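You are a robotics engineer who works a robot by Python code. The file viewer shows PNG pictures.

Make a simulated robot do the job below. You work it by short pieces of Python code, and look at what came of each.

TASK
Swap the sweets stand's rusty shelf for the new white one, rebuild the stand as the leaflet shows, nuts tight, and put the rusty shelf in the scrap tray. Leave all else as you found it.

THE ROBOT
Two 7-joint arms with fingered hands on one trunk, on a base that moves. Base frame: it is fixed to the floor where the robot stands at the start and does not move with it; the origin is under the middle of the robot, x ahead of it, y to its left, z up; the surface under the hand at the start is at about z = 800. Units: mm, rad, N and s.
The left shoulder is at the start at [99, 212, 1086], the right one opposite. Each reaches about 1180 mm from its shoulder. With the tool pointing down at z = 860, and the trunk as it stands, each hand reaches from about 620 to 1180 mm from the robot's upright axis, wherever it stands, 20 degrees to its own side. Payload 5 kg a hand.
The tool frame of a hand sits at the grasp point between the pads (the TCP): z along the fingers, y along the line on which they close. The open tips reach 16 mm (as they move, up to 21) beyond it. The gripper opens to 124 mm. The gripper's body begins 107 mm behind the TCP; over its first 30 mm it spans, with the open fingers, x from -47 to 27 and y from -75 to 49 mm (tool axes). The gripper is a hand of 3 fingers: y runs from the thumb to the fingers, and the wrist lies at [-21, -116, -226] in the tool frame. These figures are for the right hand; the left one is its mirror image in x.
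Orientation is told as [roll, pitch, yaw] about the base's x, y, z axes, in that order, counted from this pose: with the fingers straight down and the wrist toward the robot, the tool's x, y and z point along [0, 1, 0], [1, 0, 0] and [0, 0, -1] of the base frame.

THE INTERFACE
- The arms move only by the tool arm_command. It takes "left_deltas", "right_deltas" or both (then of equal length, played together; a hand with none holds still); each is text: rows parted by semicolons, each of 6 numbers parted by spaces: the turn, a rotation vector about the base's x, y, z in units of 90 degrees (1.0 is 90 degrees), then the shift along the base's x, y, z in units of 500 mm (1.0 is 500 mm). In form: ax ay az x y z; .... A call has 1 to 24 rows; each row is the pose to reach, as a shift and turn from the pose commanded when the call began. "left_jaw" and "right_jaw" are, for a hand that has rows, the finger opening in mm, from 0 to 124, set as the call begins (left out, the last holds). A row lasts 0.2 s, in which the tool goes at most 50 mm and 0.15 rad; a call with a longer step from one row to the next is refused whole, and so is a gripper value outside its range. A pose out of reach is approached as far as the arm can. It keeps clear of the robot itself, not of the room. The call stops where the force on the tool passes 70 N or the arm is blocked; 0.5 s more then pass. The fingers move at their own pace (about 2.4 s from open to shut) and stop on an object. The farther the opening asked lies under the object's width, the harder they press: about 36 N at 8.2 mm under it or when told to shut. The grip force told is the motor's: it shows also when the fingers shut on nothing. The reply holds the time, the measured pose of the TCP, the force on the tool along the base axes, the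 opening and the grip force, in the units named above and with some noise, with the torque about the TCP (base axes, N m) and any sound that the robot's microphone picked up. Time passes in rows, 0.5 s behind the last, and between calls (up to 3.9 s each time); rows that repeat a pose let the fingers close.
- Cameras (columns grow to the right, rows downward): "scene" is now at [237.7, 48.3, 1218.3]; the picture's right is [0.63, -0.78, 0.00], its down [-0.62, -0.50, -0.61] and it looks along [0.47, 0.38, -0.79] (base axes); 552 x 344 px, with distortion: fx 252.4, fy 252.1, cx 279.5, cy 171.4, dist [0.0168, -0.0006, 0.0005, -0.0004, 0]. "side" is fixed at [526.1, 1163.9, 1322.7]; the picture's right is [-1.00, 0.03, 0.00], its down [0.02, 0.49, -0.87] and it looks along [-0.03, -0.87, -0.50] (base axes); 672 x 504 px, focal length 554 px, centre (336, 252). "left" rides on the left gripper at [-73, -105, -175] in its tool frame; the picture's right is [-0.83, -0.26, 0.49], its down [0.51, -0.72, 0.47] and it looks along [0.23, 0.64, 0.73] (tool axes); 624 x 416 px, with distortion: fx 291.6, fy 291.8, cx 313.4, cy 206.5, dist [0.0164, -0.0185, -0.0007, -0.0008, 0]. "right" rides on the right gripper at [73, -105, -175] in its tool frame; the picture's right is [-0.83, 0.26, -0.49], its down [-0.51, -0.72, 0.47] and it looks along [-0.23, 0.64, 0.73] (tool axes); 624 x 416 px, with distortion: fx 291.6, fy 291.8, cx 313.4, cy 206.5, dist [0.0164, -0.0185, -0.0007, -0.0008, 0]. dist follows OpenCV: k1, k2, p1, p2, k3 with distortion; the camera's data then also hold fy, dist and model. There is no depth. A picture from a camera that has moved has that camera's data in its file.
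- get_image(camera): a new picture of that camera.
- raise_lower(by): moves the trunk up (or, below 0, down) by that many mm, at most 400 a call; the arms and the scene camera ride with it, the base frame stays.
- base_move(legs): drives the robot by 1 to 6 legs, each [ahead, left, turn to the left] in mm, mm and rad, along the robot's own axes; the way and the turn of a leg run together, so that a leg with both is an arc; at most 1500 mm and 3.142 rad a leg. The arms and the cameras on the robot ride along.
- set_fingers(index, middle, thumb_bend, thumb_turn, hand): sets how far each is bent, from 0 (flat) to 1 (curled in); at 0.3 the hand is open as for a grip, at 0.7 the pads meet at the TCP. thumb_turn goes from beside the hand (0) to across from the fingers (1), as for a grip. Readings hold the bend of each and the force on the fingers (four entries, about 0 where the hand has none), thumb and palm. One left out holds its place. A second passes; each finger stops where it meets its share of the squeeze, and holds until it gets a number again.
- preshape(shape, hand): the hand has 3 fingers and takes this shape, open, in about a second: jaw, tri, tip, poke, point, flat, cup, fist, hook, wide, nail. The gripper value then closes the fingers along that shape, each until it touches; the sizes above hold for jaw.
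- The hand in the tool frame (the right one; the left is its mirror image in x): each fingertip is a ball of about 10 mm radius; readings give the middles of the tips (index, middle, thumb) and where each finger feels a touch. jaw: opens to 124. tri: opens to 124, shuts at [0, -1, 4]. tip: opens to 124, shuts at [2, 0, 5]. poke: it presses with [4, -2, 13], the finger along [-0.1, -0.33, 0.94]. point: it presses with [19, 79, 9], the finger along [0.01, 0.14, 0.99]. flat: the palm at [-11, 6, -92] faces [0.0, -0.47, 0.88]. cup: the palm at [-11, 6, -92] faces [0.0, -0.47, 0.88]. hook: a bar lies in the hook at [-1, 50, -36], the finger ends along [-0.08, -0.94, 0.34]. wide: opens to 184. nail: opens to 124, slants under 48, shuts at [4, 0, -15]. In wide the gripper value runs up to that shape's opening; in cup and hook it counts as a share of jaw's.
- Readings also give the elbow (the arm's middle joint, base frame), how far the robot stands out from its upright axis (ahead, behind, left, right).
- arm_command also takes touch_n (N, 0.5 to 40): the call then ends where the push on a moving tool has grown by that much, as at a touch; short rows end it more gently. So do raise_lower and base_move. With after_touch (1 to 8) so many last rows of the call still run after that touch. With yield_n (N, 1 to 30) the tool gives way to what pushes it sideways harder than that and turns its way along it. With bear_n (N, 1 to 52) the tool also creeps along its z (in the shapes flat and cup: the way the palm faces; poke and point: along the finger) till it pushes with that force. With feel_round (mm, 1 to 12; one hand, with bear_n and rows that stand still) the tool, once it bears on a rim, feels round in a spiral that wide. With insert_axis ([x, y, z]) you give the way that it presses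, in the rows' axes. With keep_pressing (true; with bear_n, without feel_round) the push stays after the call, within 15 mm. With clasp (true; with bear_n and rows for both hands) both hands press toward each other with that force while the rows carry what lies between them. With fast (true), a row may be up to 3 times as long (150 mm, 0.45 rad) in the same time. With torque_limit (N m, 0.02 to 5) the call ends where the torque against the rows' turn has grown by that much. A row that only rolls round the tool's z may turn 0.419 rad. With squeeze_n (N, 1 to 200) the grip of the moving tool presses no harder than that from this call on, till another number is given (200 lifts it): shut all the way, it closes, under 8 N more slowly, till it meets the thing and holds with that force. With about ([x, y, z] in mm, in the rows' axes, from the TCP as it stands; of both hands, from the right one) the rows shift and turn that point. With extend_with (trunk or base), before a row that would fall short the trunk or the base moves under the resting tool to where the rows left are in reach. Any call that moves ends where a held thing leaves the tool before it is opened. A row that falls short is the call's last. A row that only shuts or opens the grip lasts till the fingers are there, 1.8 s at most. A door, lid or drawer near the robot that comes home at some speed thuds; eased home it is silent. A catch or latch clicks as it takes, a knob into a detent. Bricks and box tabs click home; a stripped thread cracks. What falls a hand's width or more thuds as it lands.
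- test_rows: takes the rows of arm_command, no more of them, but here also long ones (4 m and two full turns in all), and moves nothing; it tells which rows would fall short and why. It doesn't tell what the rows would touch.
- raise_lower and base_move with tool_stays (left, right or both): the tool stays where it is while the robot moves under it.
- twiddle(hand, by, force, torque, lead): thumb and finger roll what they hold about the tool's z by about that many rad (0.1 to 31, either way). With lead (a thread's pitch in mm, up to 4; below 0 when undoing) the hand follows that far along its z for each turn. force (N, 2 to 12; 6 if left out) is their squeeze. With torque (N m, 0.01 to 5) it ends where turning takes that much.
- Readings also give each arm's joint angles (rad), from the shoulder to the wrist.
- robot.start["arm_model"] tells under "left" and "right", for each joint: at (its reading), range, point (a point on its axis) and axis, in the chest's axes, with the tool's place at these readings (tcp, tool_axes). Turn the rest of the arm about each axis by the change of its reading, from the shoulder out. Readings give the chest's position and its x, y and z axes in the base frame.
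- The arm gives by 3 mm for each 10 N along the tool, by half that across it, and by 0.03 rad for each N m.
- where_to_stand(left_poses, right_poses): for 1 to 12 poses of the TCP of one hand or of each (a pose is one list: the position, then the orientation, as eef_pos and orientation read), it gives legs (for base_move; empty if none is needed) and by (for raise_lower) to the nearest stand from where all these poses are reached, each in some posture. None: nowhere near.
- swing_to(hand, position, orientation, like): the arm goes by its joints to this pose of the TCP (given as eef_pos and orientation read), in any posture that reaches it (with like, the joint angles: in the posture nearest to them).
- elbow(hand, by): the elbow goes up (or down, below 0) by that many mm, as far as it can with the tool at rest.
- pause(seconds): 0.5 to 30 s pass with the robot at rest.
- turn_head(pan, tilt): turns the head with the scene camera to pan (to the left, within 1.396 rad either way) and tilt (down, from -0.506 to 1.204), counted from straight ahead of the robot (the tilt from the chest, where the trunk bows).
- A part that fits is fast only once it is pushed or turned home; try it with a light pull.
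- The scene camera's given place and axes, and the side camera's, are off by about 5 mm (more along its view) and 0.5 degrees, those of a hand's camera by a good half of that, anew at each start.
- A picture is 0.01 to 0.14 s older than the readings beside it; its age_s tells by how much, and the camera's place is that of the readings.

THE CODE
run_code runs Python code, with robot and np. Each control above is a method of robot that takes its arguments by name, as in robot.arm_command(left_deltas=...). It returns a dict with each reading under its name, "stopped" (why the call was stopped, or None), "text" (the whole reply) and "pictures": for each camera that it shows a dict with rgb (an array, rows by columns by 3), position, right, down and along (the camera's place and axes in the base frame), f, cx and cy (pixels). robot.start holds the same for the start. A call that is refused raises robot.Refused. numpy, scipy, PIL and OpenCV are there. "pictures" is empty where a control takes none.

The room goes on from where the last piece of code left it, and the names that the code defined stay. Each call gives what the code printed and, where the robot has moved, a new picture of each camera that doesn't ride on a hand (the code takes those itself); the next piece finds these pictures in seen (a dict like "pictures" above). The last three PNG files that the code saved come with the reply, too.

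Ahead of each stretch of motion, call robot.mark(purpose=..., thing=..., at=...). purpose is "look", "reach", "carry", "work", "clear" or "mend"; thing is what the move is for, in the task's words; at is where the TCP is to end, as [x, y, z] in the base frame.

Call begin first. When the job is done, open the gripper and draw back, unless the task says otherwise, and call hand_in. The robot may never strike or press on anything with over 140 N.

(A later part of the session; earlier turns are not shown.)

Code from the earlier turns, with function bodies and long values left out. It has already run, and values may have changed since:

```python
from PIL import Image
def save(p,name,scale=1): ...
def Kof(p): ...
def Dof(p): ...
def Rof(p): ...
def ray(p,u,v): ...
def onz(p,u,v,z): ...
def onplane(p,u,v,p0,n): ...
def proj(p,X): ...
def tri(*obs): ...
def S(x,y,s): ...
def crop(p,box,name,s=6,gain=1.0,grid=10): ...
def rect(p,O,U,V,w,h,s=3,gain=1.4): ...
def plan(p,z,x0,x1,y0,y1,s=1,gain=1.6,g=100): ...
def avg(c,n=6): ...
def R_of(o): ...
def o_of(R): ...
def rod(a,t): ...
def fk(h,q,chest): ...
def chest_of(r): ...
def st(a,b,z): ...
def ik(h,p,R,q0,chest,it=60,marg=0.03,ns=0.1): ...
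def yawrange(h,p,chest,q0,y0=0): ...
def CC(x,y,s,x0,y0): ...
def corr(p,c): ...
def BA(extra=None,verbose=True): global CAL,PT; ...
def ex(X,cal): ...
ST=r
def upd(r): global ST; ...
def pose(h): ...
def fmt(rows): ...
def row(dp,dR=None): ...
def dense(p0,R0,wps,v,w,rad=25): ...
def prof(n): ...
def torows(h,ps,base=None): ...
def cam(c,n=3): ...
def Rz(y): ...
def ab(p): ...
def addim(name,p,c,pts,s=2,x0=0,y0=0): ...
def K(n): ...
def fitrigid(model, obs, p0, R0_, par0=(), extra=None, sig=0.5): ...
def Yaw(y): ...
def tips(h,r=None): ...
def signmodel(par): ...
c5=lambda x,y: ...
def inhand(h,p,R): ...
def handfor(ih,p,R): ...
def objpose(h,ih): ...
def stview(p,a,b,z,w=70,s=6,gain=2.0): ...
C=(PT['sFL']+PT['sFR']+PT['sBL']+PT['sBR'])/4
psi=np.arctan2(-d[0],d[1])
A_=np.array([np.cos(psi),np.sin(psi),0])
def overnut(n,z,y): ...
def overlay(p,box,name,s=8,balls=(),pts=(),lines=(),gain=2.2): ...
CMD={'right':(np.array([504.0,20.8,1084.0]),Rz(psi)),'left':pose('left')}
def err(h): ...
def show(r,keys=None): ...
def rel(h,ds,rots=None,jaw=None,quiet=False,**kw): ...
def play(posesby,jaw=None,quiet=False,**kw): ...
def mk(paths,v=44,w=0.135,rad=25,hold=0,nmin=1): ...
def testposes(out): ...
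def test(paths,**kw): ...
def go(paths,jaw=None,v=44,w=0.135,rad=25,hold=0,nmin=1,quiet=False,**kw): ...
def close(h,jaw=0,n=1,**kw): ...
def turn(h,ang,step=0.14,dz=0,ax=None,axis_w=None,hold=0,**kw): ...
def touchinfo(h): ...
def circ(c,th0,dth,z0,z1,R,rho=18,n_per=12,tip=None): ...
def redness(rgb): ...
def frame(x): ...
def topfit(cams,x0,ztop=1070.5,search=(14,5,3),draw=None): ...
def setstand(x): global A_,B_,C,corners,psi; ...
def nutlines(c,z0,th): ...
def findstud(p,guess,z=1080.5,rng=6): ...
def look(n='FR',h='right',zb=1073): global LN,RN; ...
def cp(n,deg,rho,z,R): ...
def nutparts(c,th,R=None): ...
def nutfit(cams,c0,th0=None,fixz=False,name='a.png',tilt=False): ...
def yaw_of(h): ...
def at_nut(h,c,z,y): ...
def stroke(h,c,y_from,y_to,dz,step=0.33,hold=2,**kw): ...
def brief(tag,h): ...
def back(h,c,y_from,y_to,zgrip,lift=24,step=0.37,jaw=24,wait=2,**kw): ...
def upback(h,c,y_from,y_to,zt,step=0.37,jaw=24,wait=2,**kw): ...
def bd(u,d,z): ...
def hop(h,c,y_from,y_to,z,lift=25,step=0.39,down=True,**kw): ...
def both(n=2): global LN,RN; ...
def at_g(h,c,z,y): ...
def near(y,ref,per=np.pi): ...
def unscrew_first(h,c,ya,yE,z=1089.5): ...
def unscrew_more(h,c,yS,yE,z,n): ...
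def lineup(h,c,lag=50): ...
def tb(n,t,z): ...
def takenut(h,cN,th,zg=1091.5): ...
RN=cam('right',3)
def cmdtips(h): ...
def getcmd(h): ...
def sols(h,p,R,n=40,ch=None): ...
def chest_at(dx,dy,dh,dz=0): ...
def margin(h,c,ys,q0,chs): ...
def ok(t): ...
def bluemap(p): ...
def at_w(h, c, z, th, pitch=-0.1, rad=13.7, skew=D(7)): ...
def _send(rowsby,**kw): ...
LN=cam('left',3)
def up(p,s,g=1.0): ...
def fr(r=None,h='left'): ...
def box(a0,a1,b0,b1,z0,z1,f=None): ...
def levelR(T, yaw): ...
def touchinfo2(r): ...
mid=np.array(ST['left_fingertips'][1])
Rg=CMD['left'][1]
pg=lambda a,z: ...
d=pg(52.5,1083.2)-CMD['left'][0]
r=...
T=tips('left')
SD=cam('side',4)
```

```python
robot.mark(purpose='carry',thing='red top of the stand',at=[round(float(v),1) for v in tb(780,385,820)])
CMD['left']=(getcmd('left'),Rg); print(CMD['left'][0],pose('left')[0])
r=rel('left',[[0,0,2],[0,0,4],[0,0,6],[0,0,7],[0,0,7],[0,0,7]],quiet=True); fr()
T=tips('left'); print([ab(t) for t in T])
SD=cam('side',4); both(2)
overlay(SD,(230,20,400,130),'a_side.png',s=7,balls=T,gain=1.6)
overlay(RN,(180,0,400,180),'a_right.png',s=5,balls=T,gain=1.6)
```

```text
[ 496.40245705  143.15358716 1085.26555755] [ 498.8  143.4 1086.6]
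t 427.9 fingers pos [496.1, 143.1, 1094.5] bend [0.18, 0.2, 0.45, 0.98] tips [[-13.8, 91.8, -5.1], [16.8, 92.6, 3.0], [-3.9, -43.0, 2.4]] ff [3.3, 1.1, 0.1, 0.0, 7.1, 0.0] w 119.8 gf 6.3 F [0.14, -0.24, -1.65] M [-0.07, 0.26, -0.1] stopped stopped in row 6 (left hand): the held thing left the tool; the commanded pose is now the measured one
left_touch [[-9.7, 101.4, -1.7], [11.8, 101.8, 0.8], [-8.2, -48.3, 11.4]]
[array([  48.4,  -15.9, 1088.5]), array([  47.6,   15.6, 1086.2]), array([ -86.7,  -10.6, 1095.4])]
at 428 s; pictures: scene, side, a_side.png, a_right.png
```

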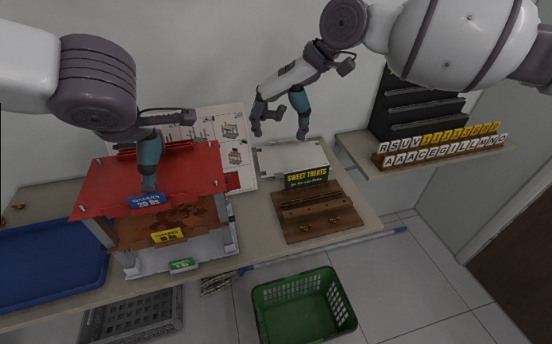

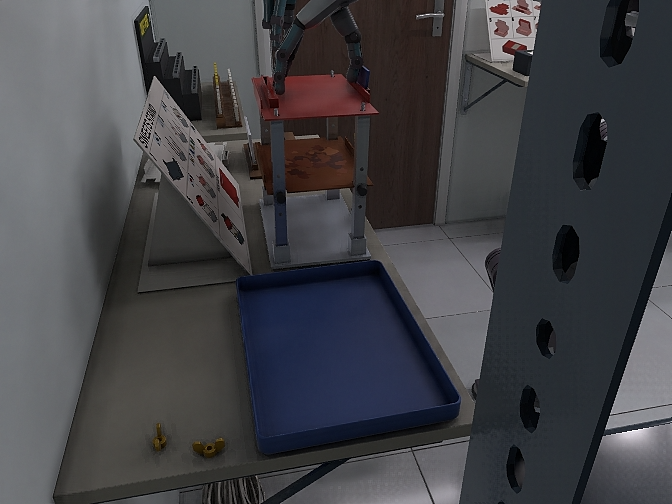

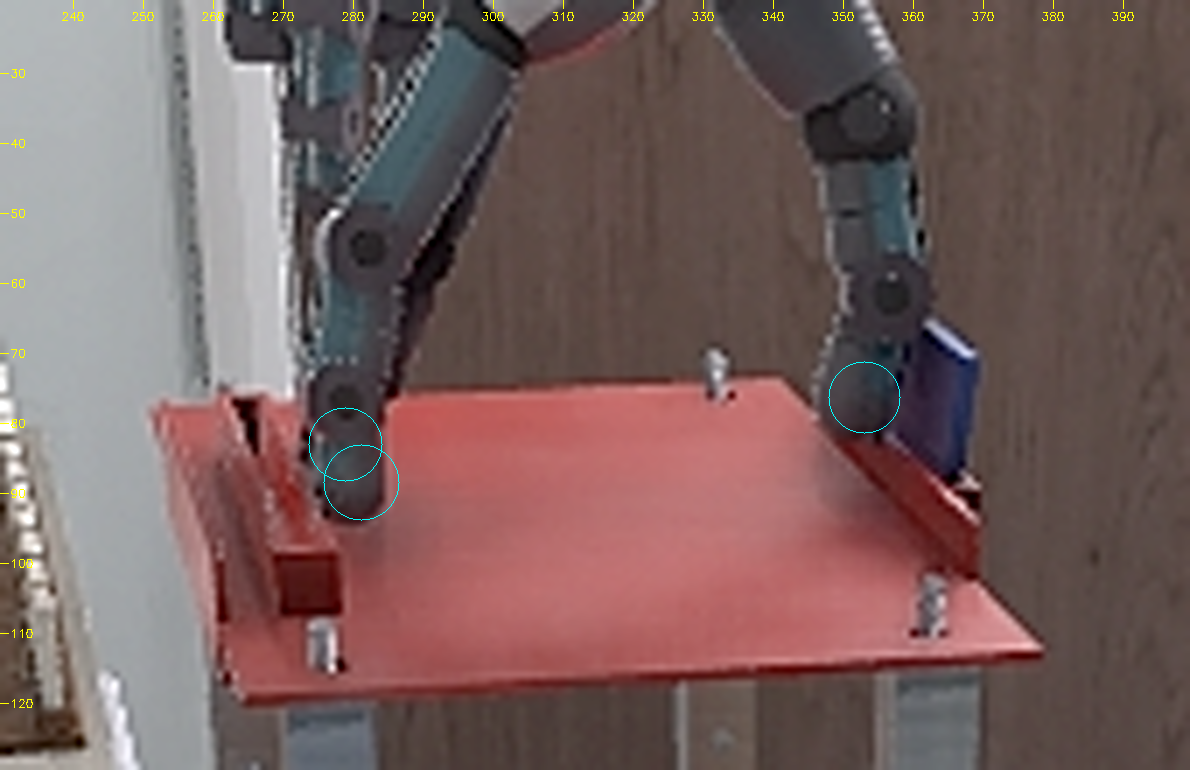

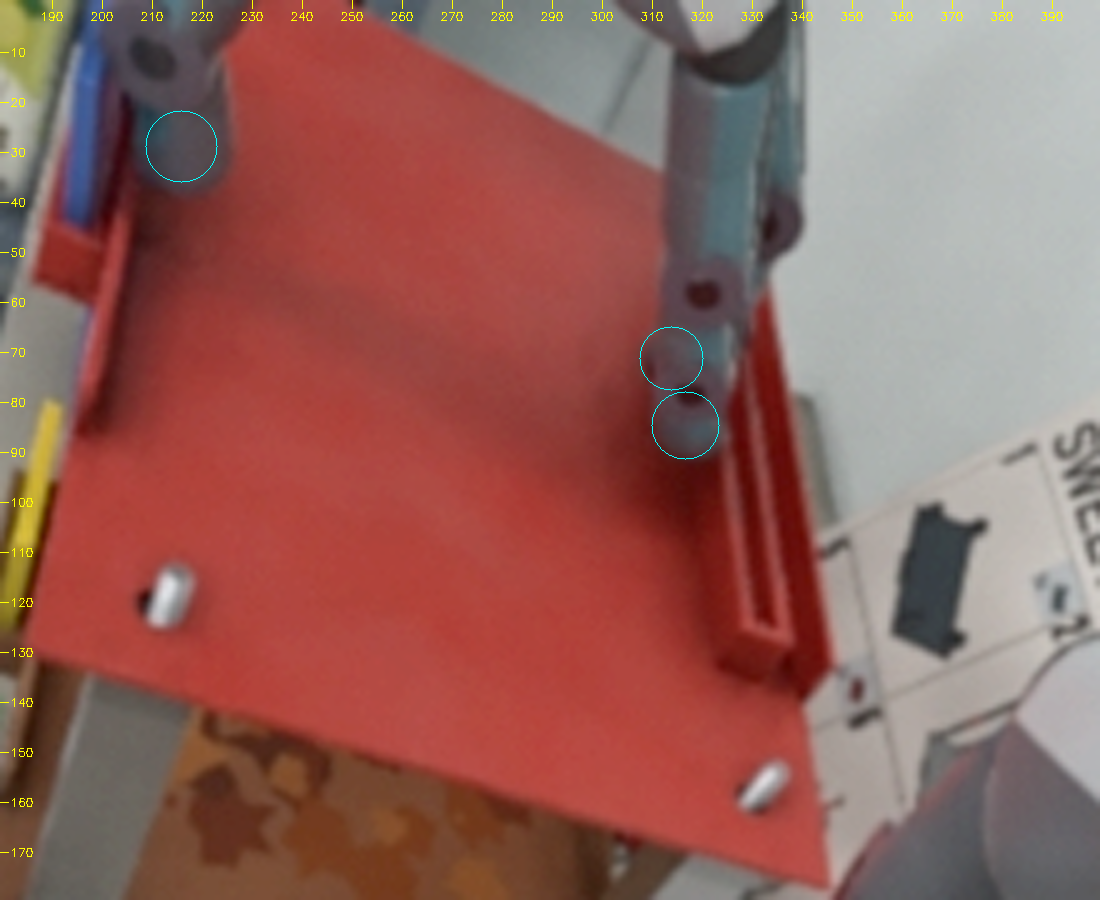

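```python
robot.mark(purpose='mend',thing='grip on the red top',at=[round(float(v),1) for v in pose('left')[0]+A_*25+[0,0,25]])
CMD['left']=(getcmd('left'),pose('left')[1])
r=upd(robot.set_fingers(thumb_bend=0.62,hand='left')); fr()
p0=CMD['left'][0]
go({'left':[(p0+[0,0,18]-A_*2,Rg),(p0+A_*35+[0,0,24],Rg)]},v=20,rad=8,quiet=True); fr()
r=upd(robot.set_fingers(thumb_bend=0.62,thumb_turn=1,hand='left')); fr()
r=upd(robot.pause(seconds=0.6)); fr()
T=tips('left'); print([ab(t) for t in T])
SD=cam('side',4); both(2); SC=cam('scene',2)
x=topfit([RN,LN,SC,SD],[C[0],C[1],psi]); 
overlay(SD,(230,0,400,130),'a_side.png',s=7,balls=T,gain=1.6)
```

```text
t 429.3 fingers pos [497.4, 143.9, 1093.6] bend [0.18, 0.18, 0.63, 1.0] tips [[-10.6, 94.0, -7.9], [16.9, 95.9, 0.1], [0.6, -22.9, 3.4]] ff [0.1, 0.0, 0.1, 0.0, 0.0, 0.0] w 102.9 gf 0.0 F [-0.09, 0.1, 0.4] M [0.02, 0.0, 0.02] stopped None
t 430.6 fingers pos [531.6, 149.8, 1117.1] bend [0.18, 0.18, 0.62, 1.0] tips [[-10.6, 94.0, -7.9], [15.5, 97.8, -1.9], [0.6, -22.9, 3.4]] ff [0.0, 0.0, 0.0, 0.1, 0.1, 0.0] w 103.2 gf 0.0 F [0.3, 0.2, 0.2] M [0.01, 0.02, 0.0] stopped None
t 431.5 fingers pos [531.8, 149.5, 1116.9] bend [0.18, 0.18, 0.62, 1.0] tips [[-10.6, 94.0, -7.9], [15.5, 97.8, -1.9], [0.6, -22.9, 3.4]] ff [0.0, 0.1, 0.1, 0.0, 0.0, 0.1] w 103.2 gf 0.1 F [-0.07, 0.29, -0.02] M [-0.03, 0.0, -0.01] stopped None
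t 432.1 fingers pos [531.8, 149.5, 1116.9] bend [0.18, 0.18, 0.62, 1.0] tips [[-10.6, 94.0, -7.9], [15.5, 97.8, -1.9], [0.6, -22.9, 3.4]] ff [0.1, 0.0, 0.0, 0.1, 0.0, 0.1] w 103.2 gf 0.0 F [-0.06, 0.68, -0.02] M [0.0, 0.0, -0.02] stopped None
[array([  87.1,  -12.1, 1115.9]), array([  89.6,   14.8, 1114.7]), array([ -30.7,   -4.2, 1115.3])]
top fit [541.4 155. ] 8.52 n 161 med res 0.65 sd [0.28 0.22 0.12]
at 432 s; pictures: scene, side, a_side.png
```

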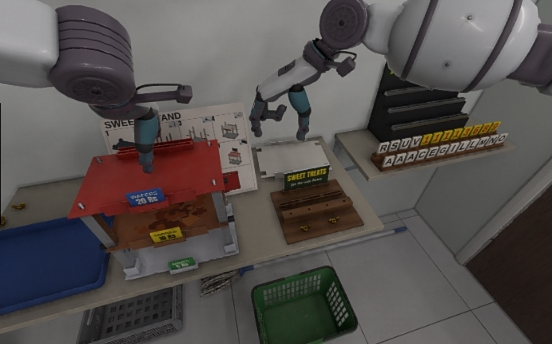

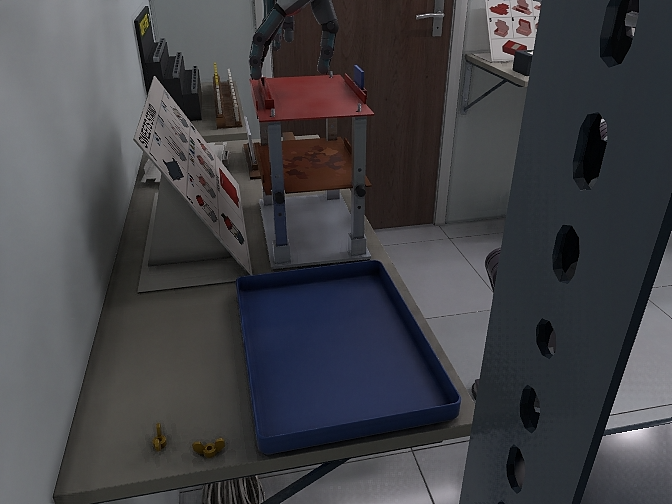

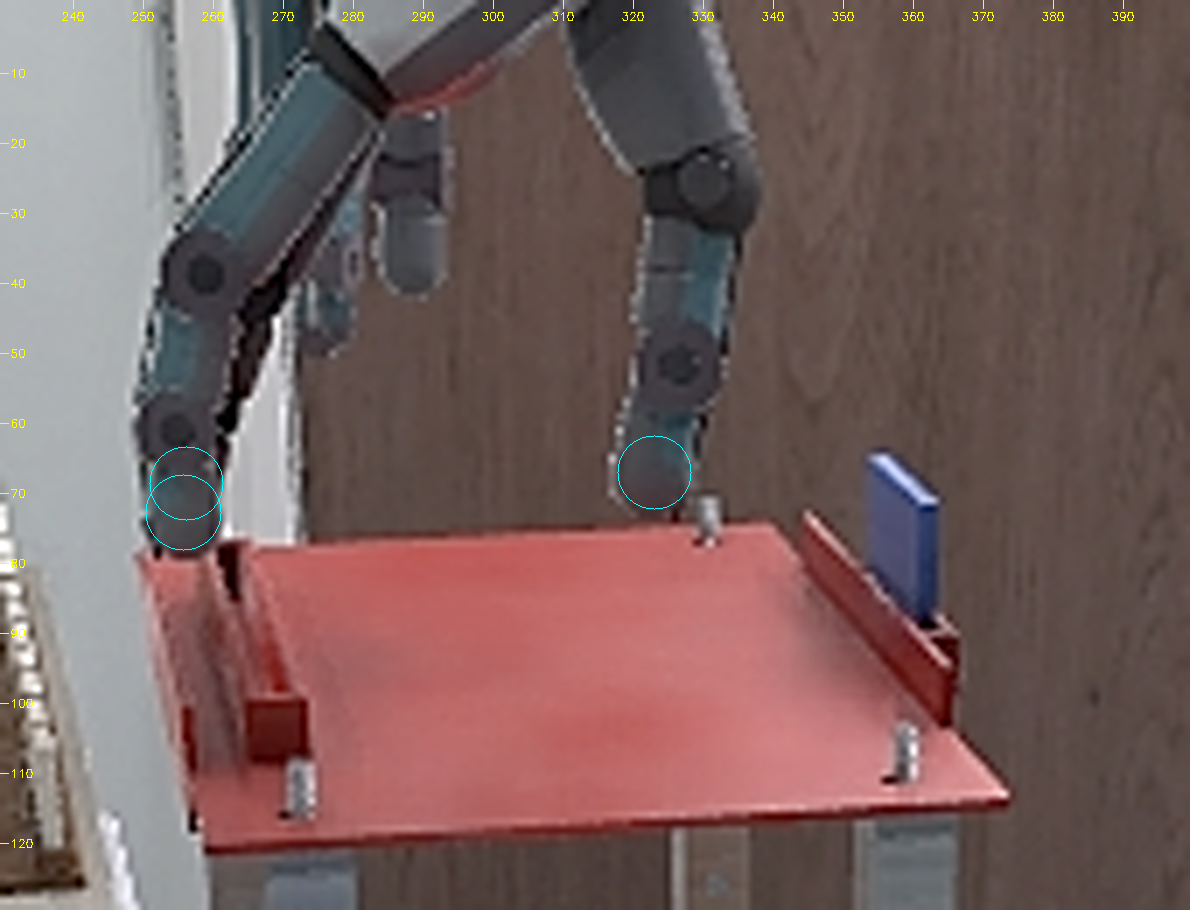

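```python
rel('left',[A_*6+[0,0,6],A_*10+[0,0,12]],quiet=True)
r=upd(robot.preshape(shape='wide',hand='left')); fr()
if ST['left_fingertips'][2][1]>-100:
    r=upd(robot.pause(seconds=0.8)); fr()
r=upd(robot.set_fingers(index=0.24,middle=0.25,thumb_bend=0.66,thumb_turn=1,hand='left')); fr()
last=None
for i in range(8):
    r=upd(robot.pause(seconds=0.6)); fr()
    cur=np.array(r['left_fingertips'])
    if last is not None and np.abs(cur-last).max()<0.4: break
    last=cur
T=tips('left'); print([ab(t) for t in T])
SD=cam('side',4)
overlay(SD,(230,0,400,130),'a_side.png',s=7,balls=T,gain=1.6)
```

```text
t 433.7 wide pos [540.7, 149.2, 1128.6] bend [0.33, 0.32, 0.34, 0.98] tips [[-9.2, 67.2, 5.7], [16.3, 68.6, 4.8], [1.3, -66.4, 3.6]] ff [0.1, 0.0, 0.0, 0.1, 0.0, 0.0] w 113.7 gf 0.0 F [0.0, 0.8, 0.3] M [0.01, 0.0, -0.02] stopped None
t 434.6 wide pos [540.7, 149.2, 1128.7] bend [0.18, 0.18, 0.0, 1.0] tips [[-9.3, 97.3, -14.7], [16.3, 99.0, -14.4], [0.4, -99.5, -15.9]] ff [0.1, 0.0, 0.1, 0.1, 0.0, 0.0] w 174.4 gf 0.1 F [-0.09, 0.02, 0.06] M [0.0, -0.01, -0.05] stopped None
t 436.0 fingers pos [540.7, 149.2, 1128.6] bend [0.26, 0.25, 0.35, 1.0] tips [[-8.9, 79.3, 1.0], [15.9, 83.2, 2.3], [2.1, -34.5, 6.7]] ff [0.1, 0.0, 0.0, 0.0, 0.1, 0.0] w 99.8 gf 0.1 F [-0.08, 0.25, -0.22] M [0.02, -0.02, -0.01] stopped None
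t 436.6 fingers pos [540.7, 149.2, 1128.7] bend [0.25, 0.25, 0.46, 1.0] tips [[-8.9, 79.3, 0.0], [15.9, 83.2, 2.3], [-0.1, -17.0, 2.8]] ff [0.1, 0.0, 0.1, 0.0, 0.0, 0.0] w 83.2 gf 0.1 F [0.21, -0.1, -0.02] M [0.02, 0.0, -0.03] stopped None
t 437.2 fingers pos [540.7, 149.2, 1128.6] bend [0.25, 0.25, 0.45, 1.0] tips [[-8.9, 79.3, 0.0], [15.9, 83.2, 2.3], [-0.1, -17.0, 2.8]] ff [0.1, 0.0, 0.0, 0.0, 0.0, 0.0] w 83.2 gf 0.1 F [-0.01, 0.18, 0.16] M [-0.02, 0.0, -0.01] stopped None
[array([  80.5,  -11.2, 1121.2]), array([  83.4,   13.7, 1123.4]), array([ -16. ,   -6.4, 1127.1])]
at 437 s; pictures: scene, side, a_side.png
```

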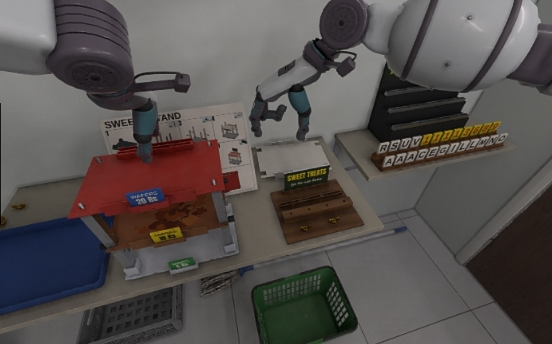

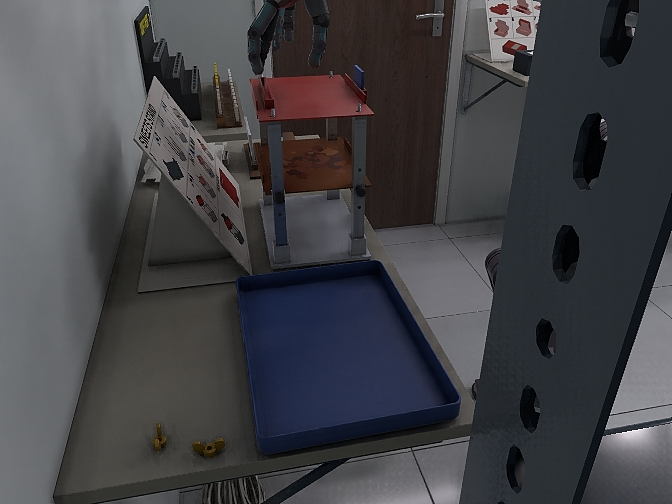

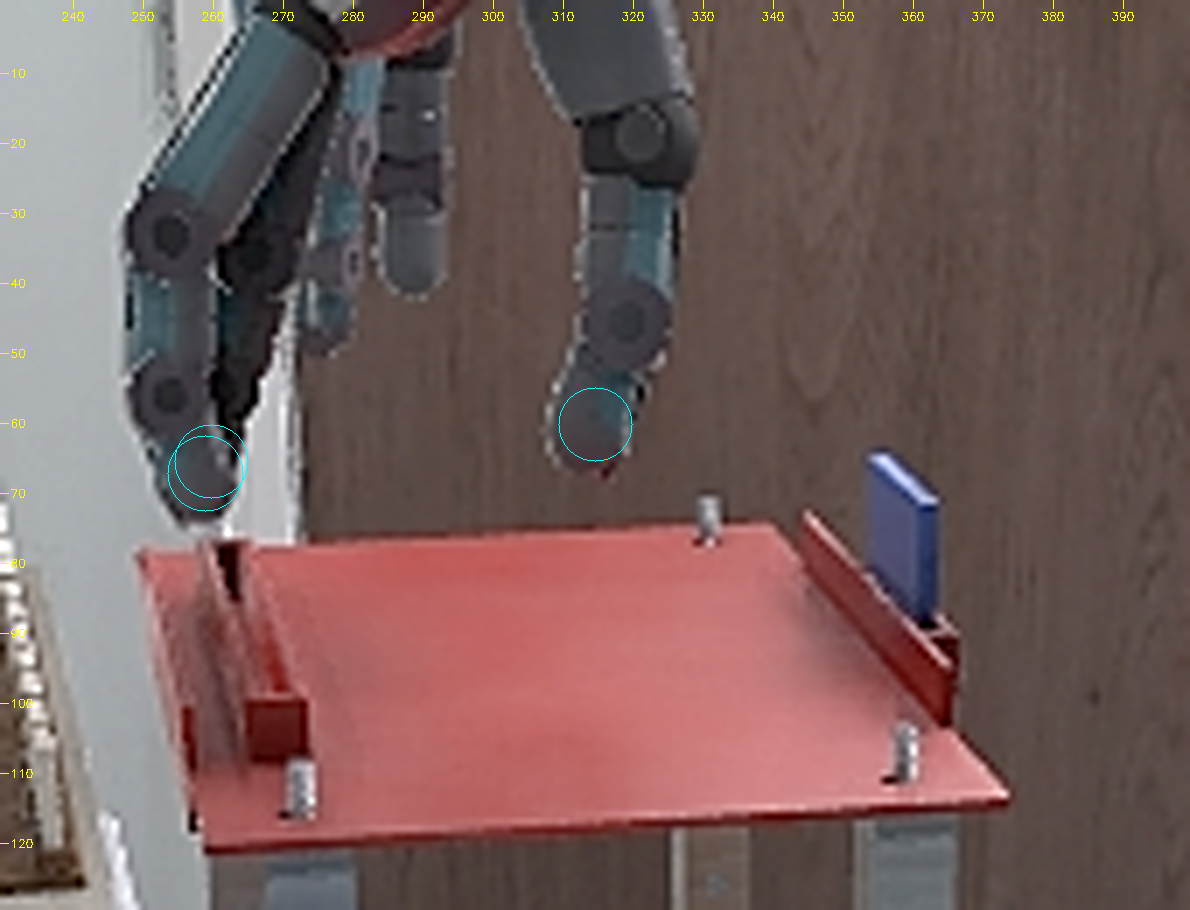

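```python
XS=np.array([541.4,155.0,np.radians(8.55)]); setstand(XS)
def Rp(yaw,pitch): return R_of([0,pitch,yaw])
RP1=Rp(psi,0.09); print((RP1@np.array([0,24,4])).round(1),(RP1@np.array([0,-24,4])).round(1))
robot.mark(purpose='reach',thing='red top of the stand',at=[round(float(v),1) for v in st(77.4,-2,1085)])
r=upd(robot.preshape(shape='jaw',hand='left')); fr()
CMD['left']=(getcmd('left'),CMD['left'][1])
path={'left':[(st(77.4,-2,1122),RP1),(st(77.4,-2,1106),RP1)]}
if ok(test(path)): go(path,jaw={'left':44},v=16,rad=8,hold=2,quiet=True); fr()
T=tips('left'); print([ab(t) for t in T])
SD=cam('side',4); both(2)
overlay(SD,(230,0,400,130),'a_side.png',s=7,balls=T,gain=1.6)
overlay(RN,(180,0,400,180),'a_right.png',s=5,balls=T,gain=1.6)
```

```text
[23.3  3.5 -6.1] [-24.   -3.6  -1.8]
t 438.1 jaw pos [540.7, 149.2, 1128.6] bend [0.31, 0.3, 0.34, 0.98] tips [[-9.2, 72.5, 3.5], [16.4, 71.9, 4.5], [0.8, -69.6, 1.9]] ff [0.1, 0.0, 0.1, 0.0, 0.2, 0.0] w 114.9 gf 0.0 F [0.6, 0.6, 0.1] M [0.0, 0.01, -0.02] stopped None
['every row is in reach']
t 440.6 jaw pos [619.6, 163.9, 1107.6] bend [0.56, 0.56, 0.56, 1.0] tips [[-8.2, 31.1, 5.1], [15.3, 31.6, 5.6], [0.6, -33.1, 3.9]] ff [0.1, 0.0, 0.1, 0.0, 0.0, 0.0] w 44.2 gf 0.1 F [0.05, -0.28, 0.12] M [0.02, -0.02, 0.0] stopped None
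[array([ 109.3,  -10.9, 1099.9]), array([ 109.6,   12.6, 1099.4]), array([  45.3,   -2.4, 1106.5])]
at 441 s; pictures: scene, side, a_side.png, a_right.png
```

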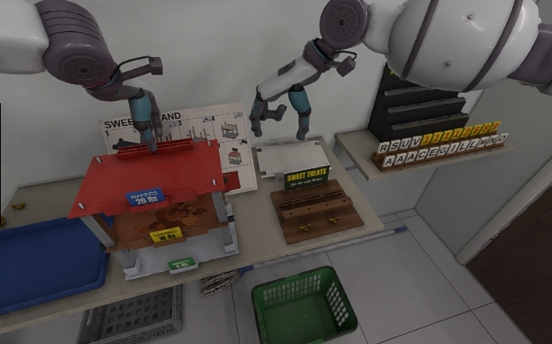

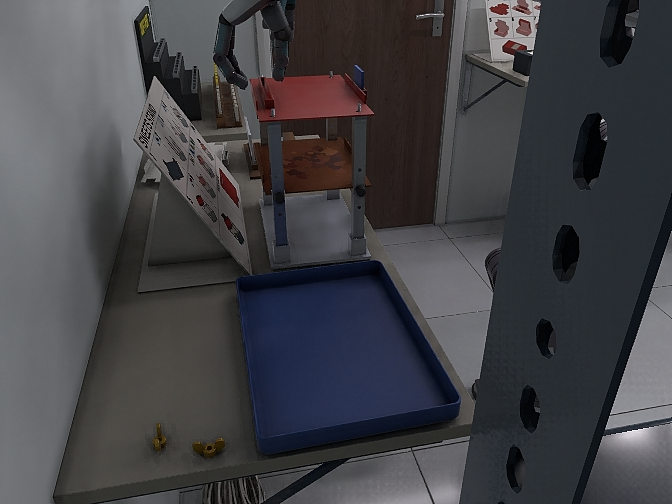

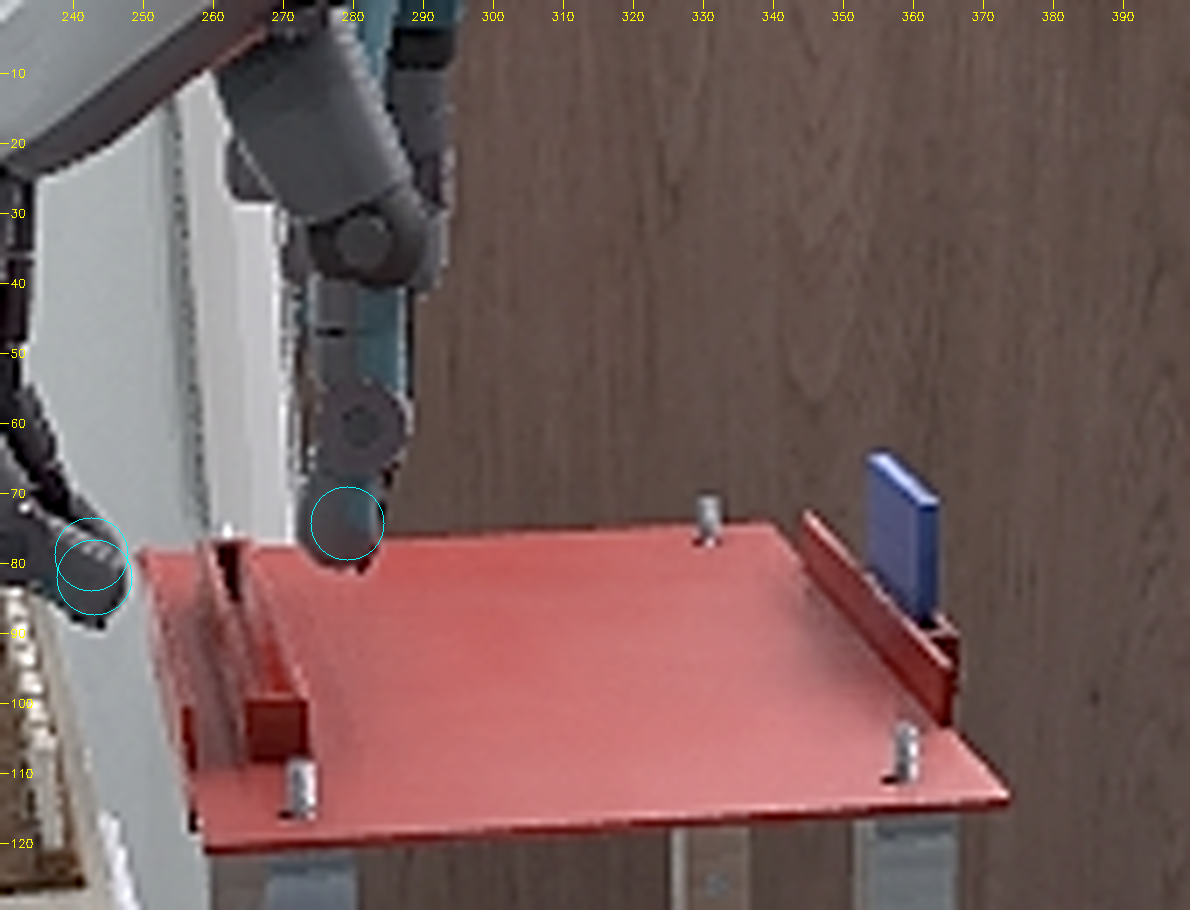

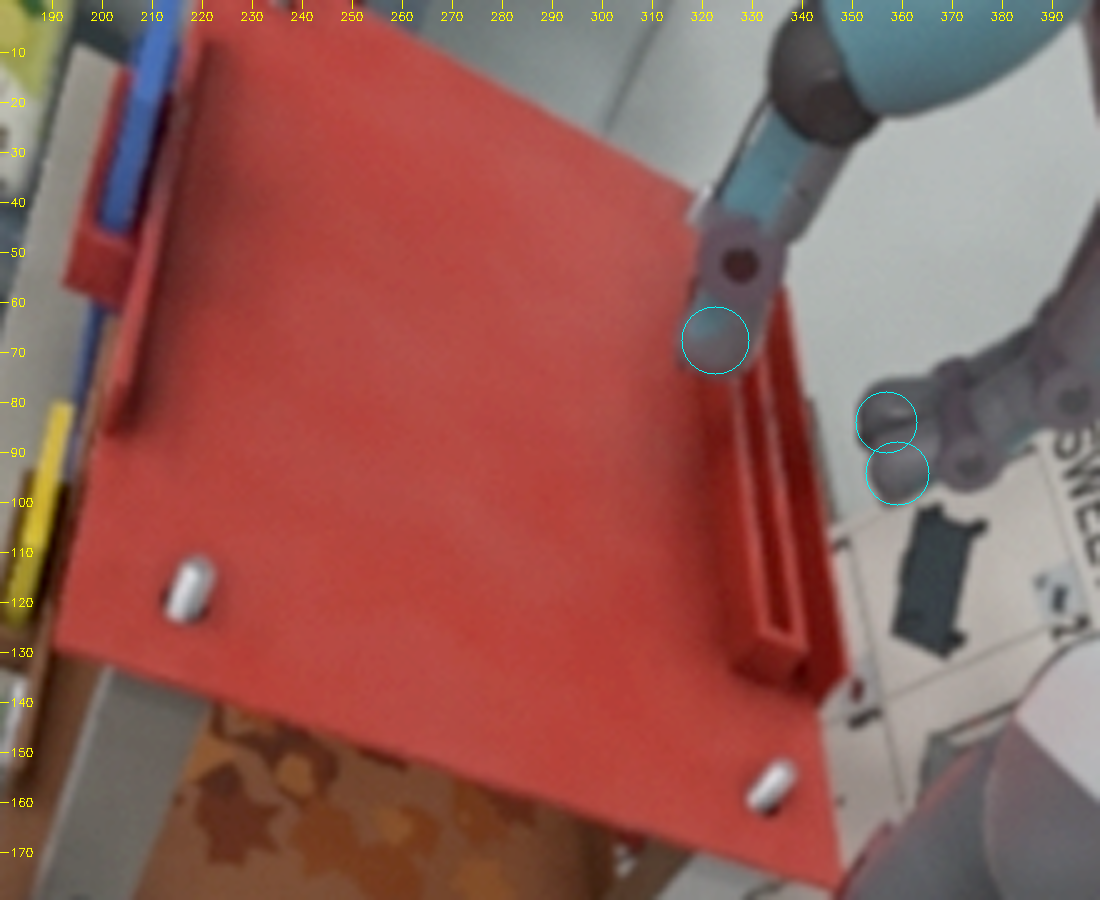

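```python
robot.mark(purpose='reach',thing='red top of the stand',at=[round(float(v),1) for v in st(-42,0,1087)])
r=upd(robot.preshape(shape='wide',hand='left')); fr()
while ST['left_fingertips'][2][1]>-101 and ST['time_s']<446:
    r=upd(robot.pause(seconds=0.6)); fr()
r1=robot.set_fingers(index=0.26,middle=0.26,thumb_bend=0.62,thumb_turn=1,hand='left')
r2=robot.set_fingers(index=0.21,middle=0.22,hand='left')
fr(r1); fr(upd(r2))
r=upd(robot.pause(seconds=0.6)); fr()
T=tips('left'); print([ab(t) for t in T])
SD=cam('side',4)
overlay(SD,(200,0,370,130),'a_side.png',s=7,balls=T,gain=1.6)
```

```text
t 441.5 wide pos [620.1, 164.0, 1107.1] bend [0.15, 0.17, 0.0, 1.0] tips [[-8.6, 100.3, -19.2], [16.1, 100.0, -16.8], [1.1, -101.0, -16.6]] ff [0.0, 0.0, 0.0, 0.0, 0.0, 0.0] w 177.0 gf 0.0 F [-0.2, -0.2, 0.6] M [0.02, 0.0, 0.02] stopped None
t 442.9 fingers pos [620.0, 164.0, 1107.1] bend [0.27, 0.26, 0.35, 1.0] tips [[-10.0, 76.6, 2.7], [16.1, 81.2, 4.1], [4.0, -43.1, 7.0]] ff [0.1, 0.0, 0.1, 0.0, 0.0, 0.0] w 107.1 gf 0.1 F [0.06, 0.01, -0.26] M [-0.01, 0.01, 0.01] stopped None
t 443.8 fingers pos [620.0, 164.1, 1107.1] bend [0.22, 0.22, 0.62, 1.0] tips [[-9.6, 85.3, -2.1], [16.2, 88.2, 2.0], [0.0, -23.2, 2.7]] ff [0.0, 0.1, 0.1, 0.0, 0.0, 0.0] w 93.4 gf 0.1 F [0.41, 0.08, -0.21] M [0.0, 0.01, -0.01] stopped None
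t 444.4 fingers pos [620.0, 164.1, 1107.1] bend [0.22, 0.22, 0.62, 1.0] tips [[-9.6, 85.3, -2.1], [16.2, 88.2, 2.0], [0.0, -23.2, 2.7]] ff [0.0, 0.0, 0.0, 0.0, 0.0, 0.0] w 93.5 gf 0.0 F [0.1, -0.1, 0.12] M [-0.03, -0.03, -0.04] stopped None
[array([ 164.3,  -11.8, 1102.1]), array([ 166.7,   14. , 1097.8]), array([  55.7,   -2.8, 1106.3])]
at 444 s; pictures: scene, side, a_side.png
```

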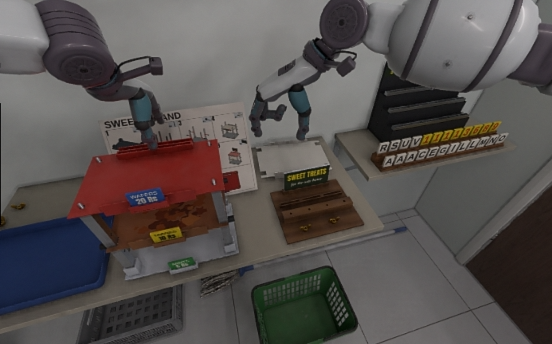

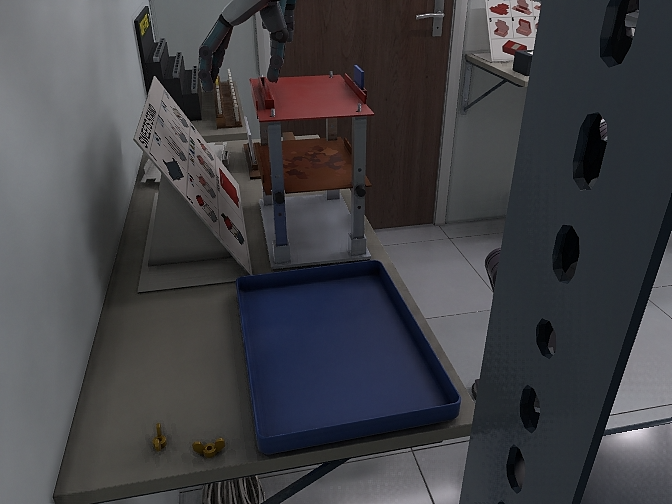

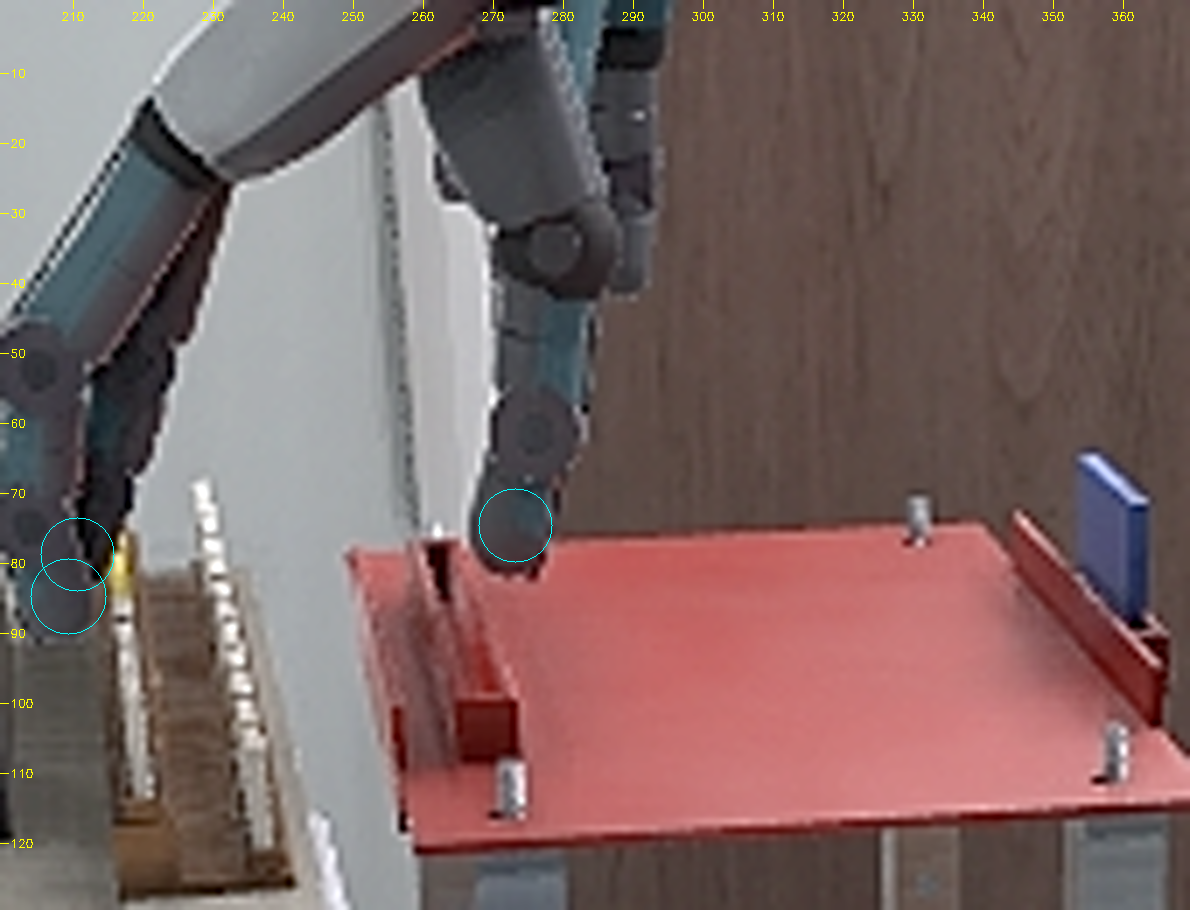

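```python
SD=cam('side',4); both(3); SC=cam('scene',3)
x=topfit([RN,LN,SC,SD],[C[0],C[1],psi]); setstand(x)
LL=box(-91.3,-88.3,-85,85,1070.5,1084.5)+box(-104.3,-91.3,-35,35,1067.5,1084.5)
overlay(RN,(180,0,240,100),'a_right.png',s=11,lines=LL,gain=1.6)
overlay(SD,(335,55,385,125),'a_side.png',s=14,lines=LL,gain=1.6)
overlay(SC,(90,175,210,225),'a_scene.png',s=10,lines=LL,gain=1.3)
```

```text
top fit [542.  155.2] 8.52 n 140 med res 0.47 sd [0.19 0.21 0.08]
at 444 s; pictures: a_right.png, a_side.png, a_scene.png
```

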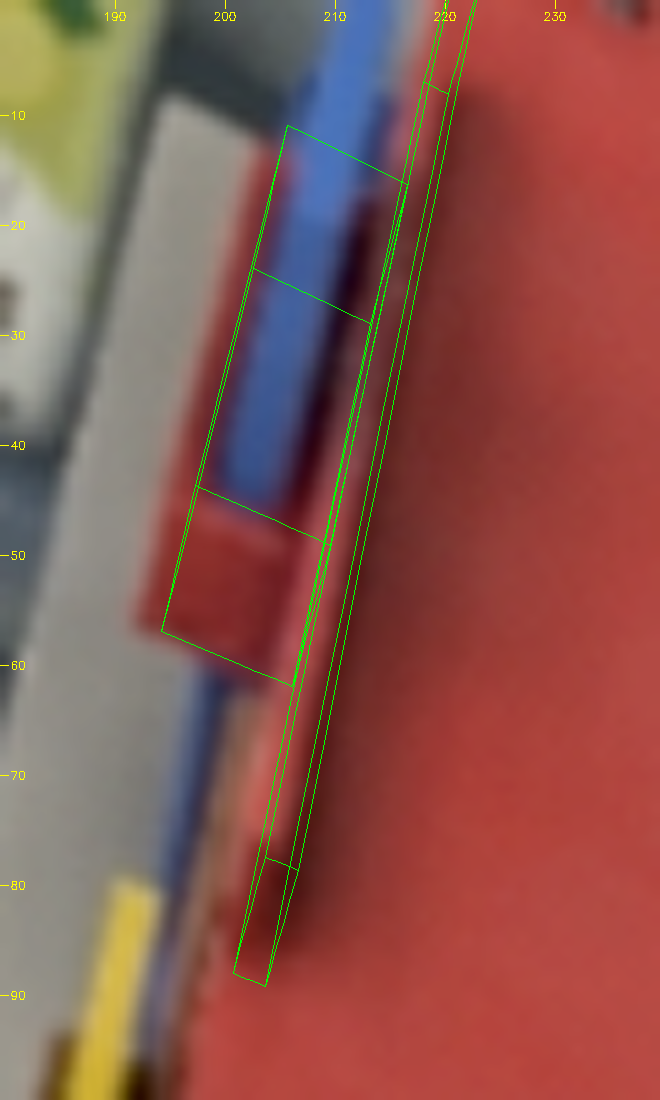

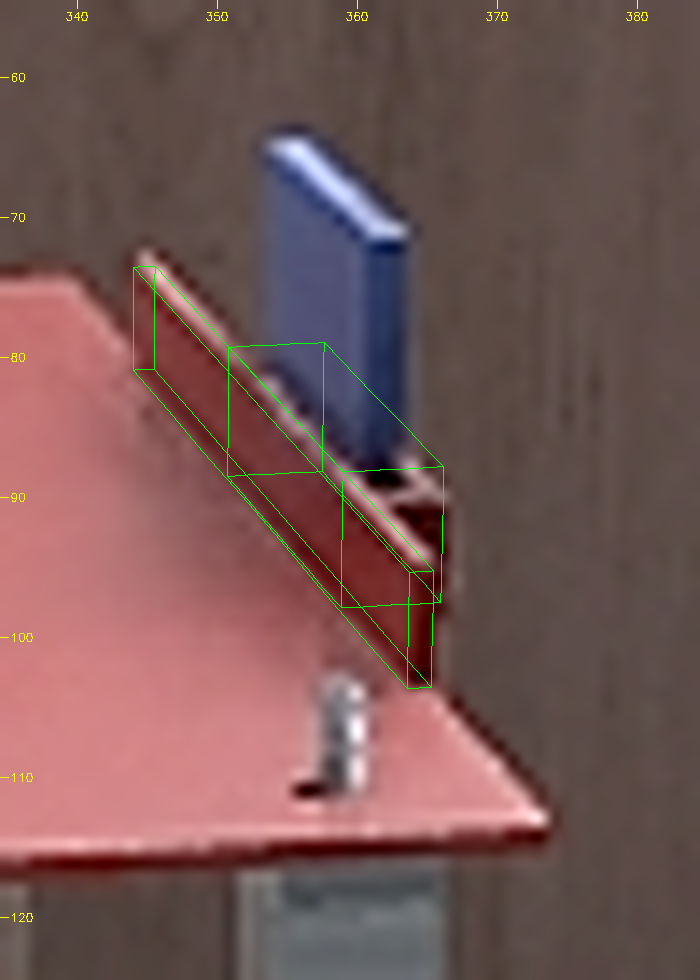

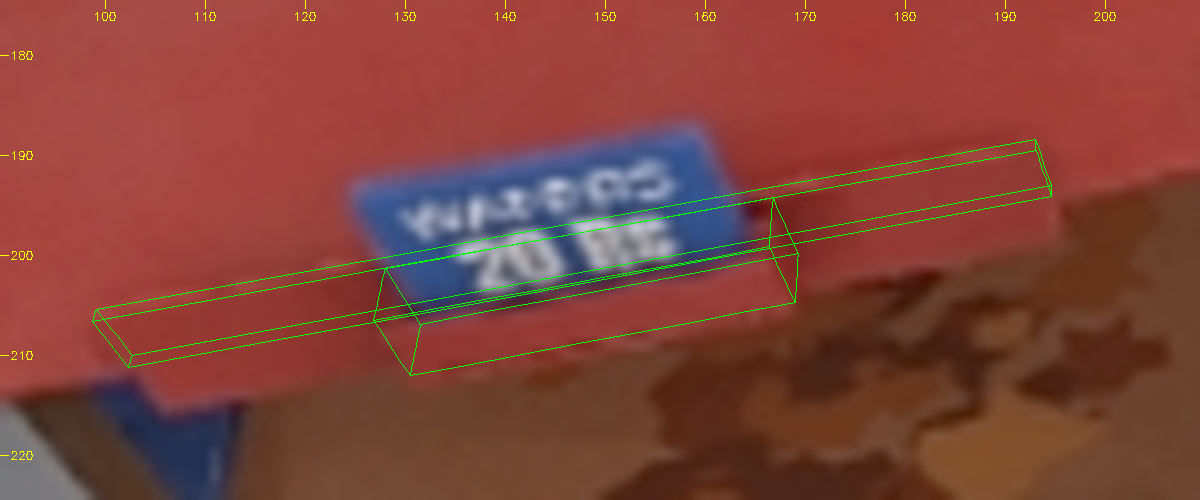

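```python
TIPM=np.array([2.0,-0.8,4.6])
def F1(f,yaw,ztop,pitch=-0.29,dz=0,da=0):
    R=Rp(yaw,pitch); return f(-97.8+da,0,ztop+7.8+dz)-R@TIPM,R
pF,RF=F1(st,psi,1070.5); print(pF)
robot.mark(purpose='reach',thing='red top of the stand',at=[round(float(v),1) for v in pF])
r=upd(robot.preshape(shape='jaw',hand='left')); fr()
CMD['left']=(getcmd('left'),CMD['left'][1])
path={'left':[(st(50,-2,1150),Rp(psi,0)),(F1(st,psi,1070.5,dz=72)[0],RF),(F1(st,psi,1070.5,dz=14)[0],RF)]}
if ok(test(path)): go(path,jaw={'left':42},v=30,w=0.1,rad=20,hold=1,quiet=True); fr()
T=tips('left'); print([ab(t) for t in T])
SD=cam('side',4); both(2)
LL=box(-92.5,-89.5,-85,85,1055.5,1085.5)+box(-106,-92.5,-35,35,1067.5,1081.5)
overlay(SD,(310,30,410,130),'a_side.png',s=9,balls=T,gain=1.6)
overlay(RN,(150,0,280,110),'a_right.png',s=8,balls=T,lines=LL,gain=1.6)
Image.fromarray(up(LN,2,1.5)).save('a_left.png')
```

```text
[ 445.06123523  138.68183209 1082.93668361]
t 445.3 jaw pos [620.0, 164.0, 1107.1] bend [0.3, 0.3, 0.31, 0.97] tips [[-8.6, 70.3, 4.4], [14.4, 71.7, 5.0], [0.5, -72.4, 2.1]] ff [0.0, 0.1, 0.0, 0.1, 0.1, 0.0] w 120.5 gf 0.0 F [0.7, -0.9, -0.6] M [0.03, 0.03, 0.02] stopped None
['left hand would fall short: row 5, 6, 7, 8 (row 5: joint 4 at its end (1 is at the shoulder); short by 8.0 mm and 0.017 rad; the last pose is in reach with the trunk moved by -300.0 mm; with extend_with the robot looks for a place from which the rows are in reach)']
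[array([ 148.2,  -11. , 1096.9]), array([ 149.4,   12. , 1096.2]), array([   6.1,   -2.8, 1111. ])]
at 445 s; pictures: scene, side, a_side.png, a_right.png, a_left.png
```

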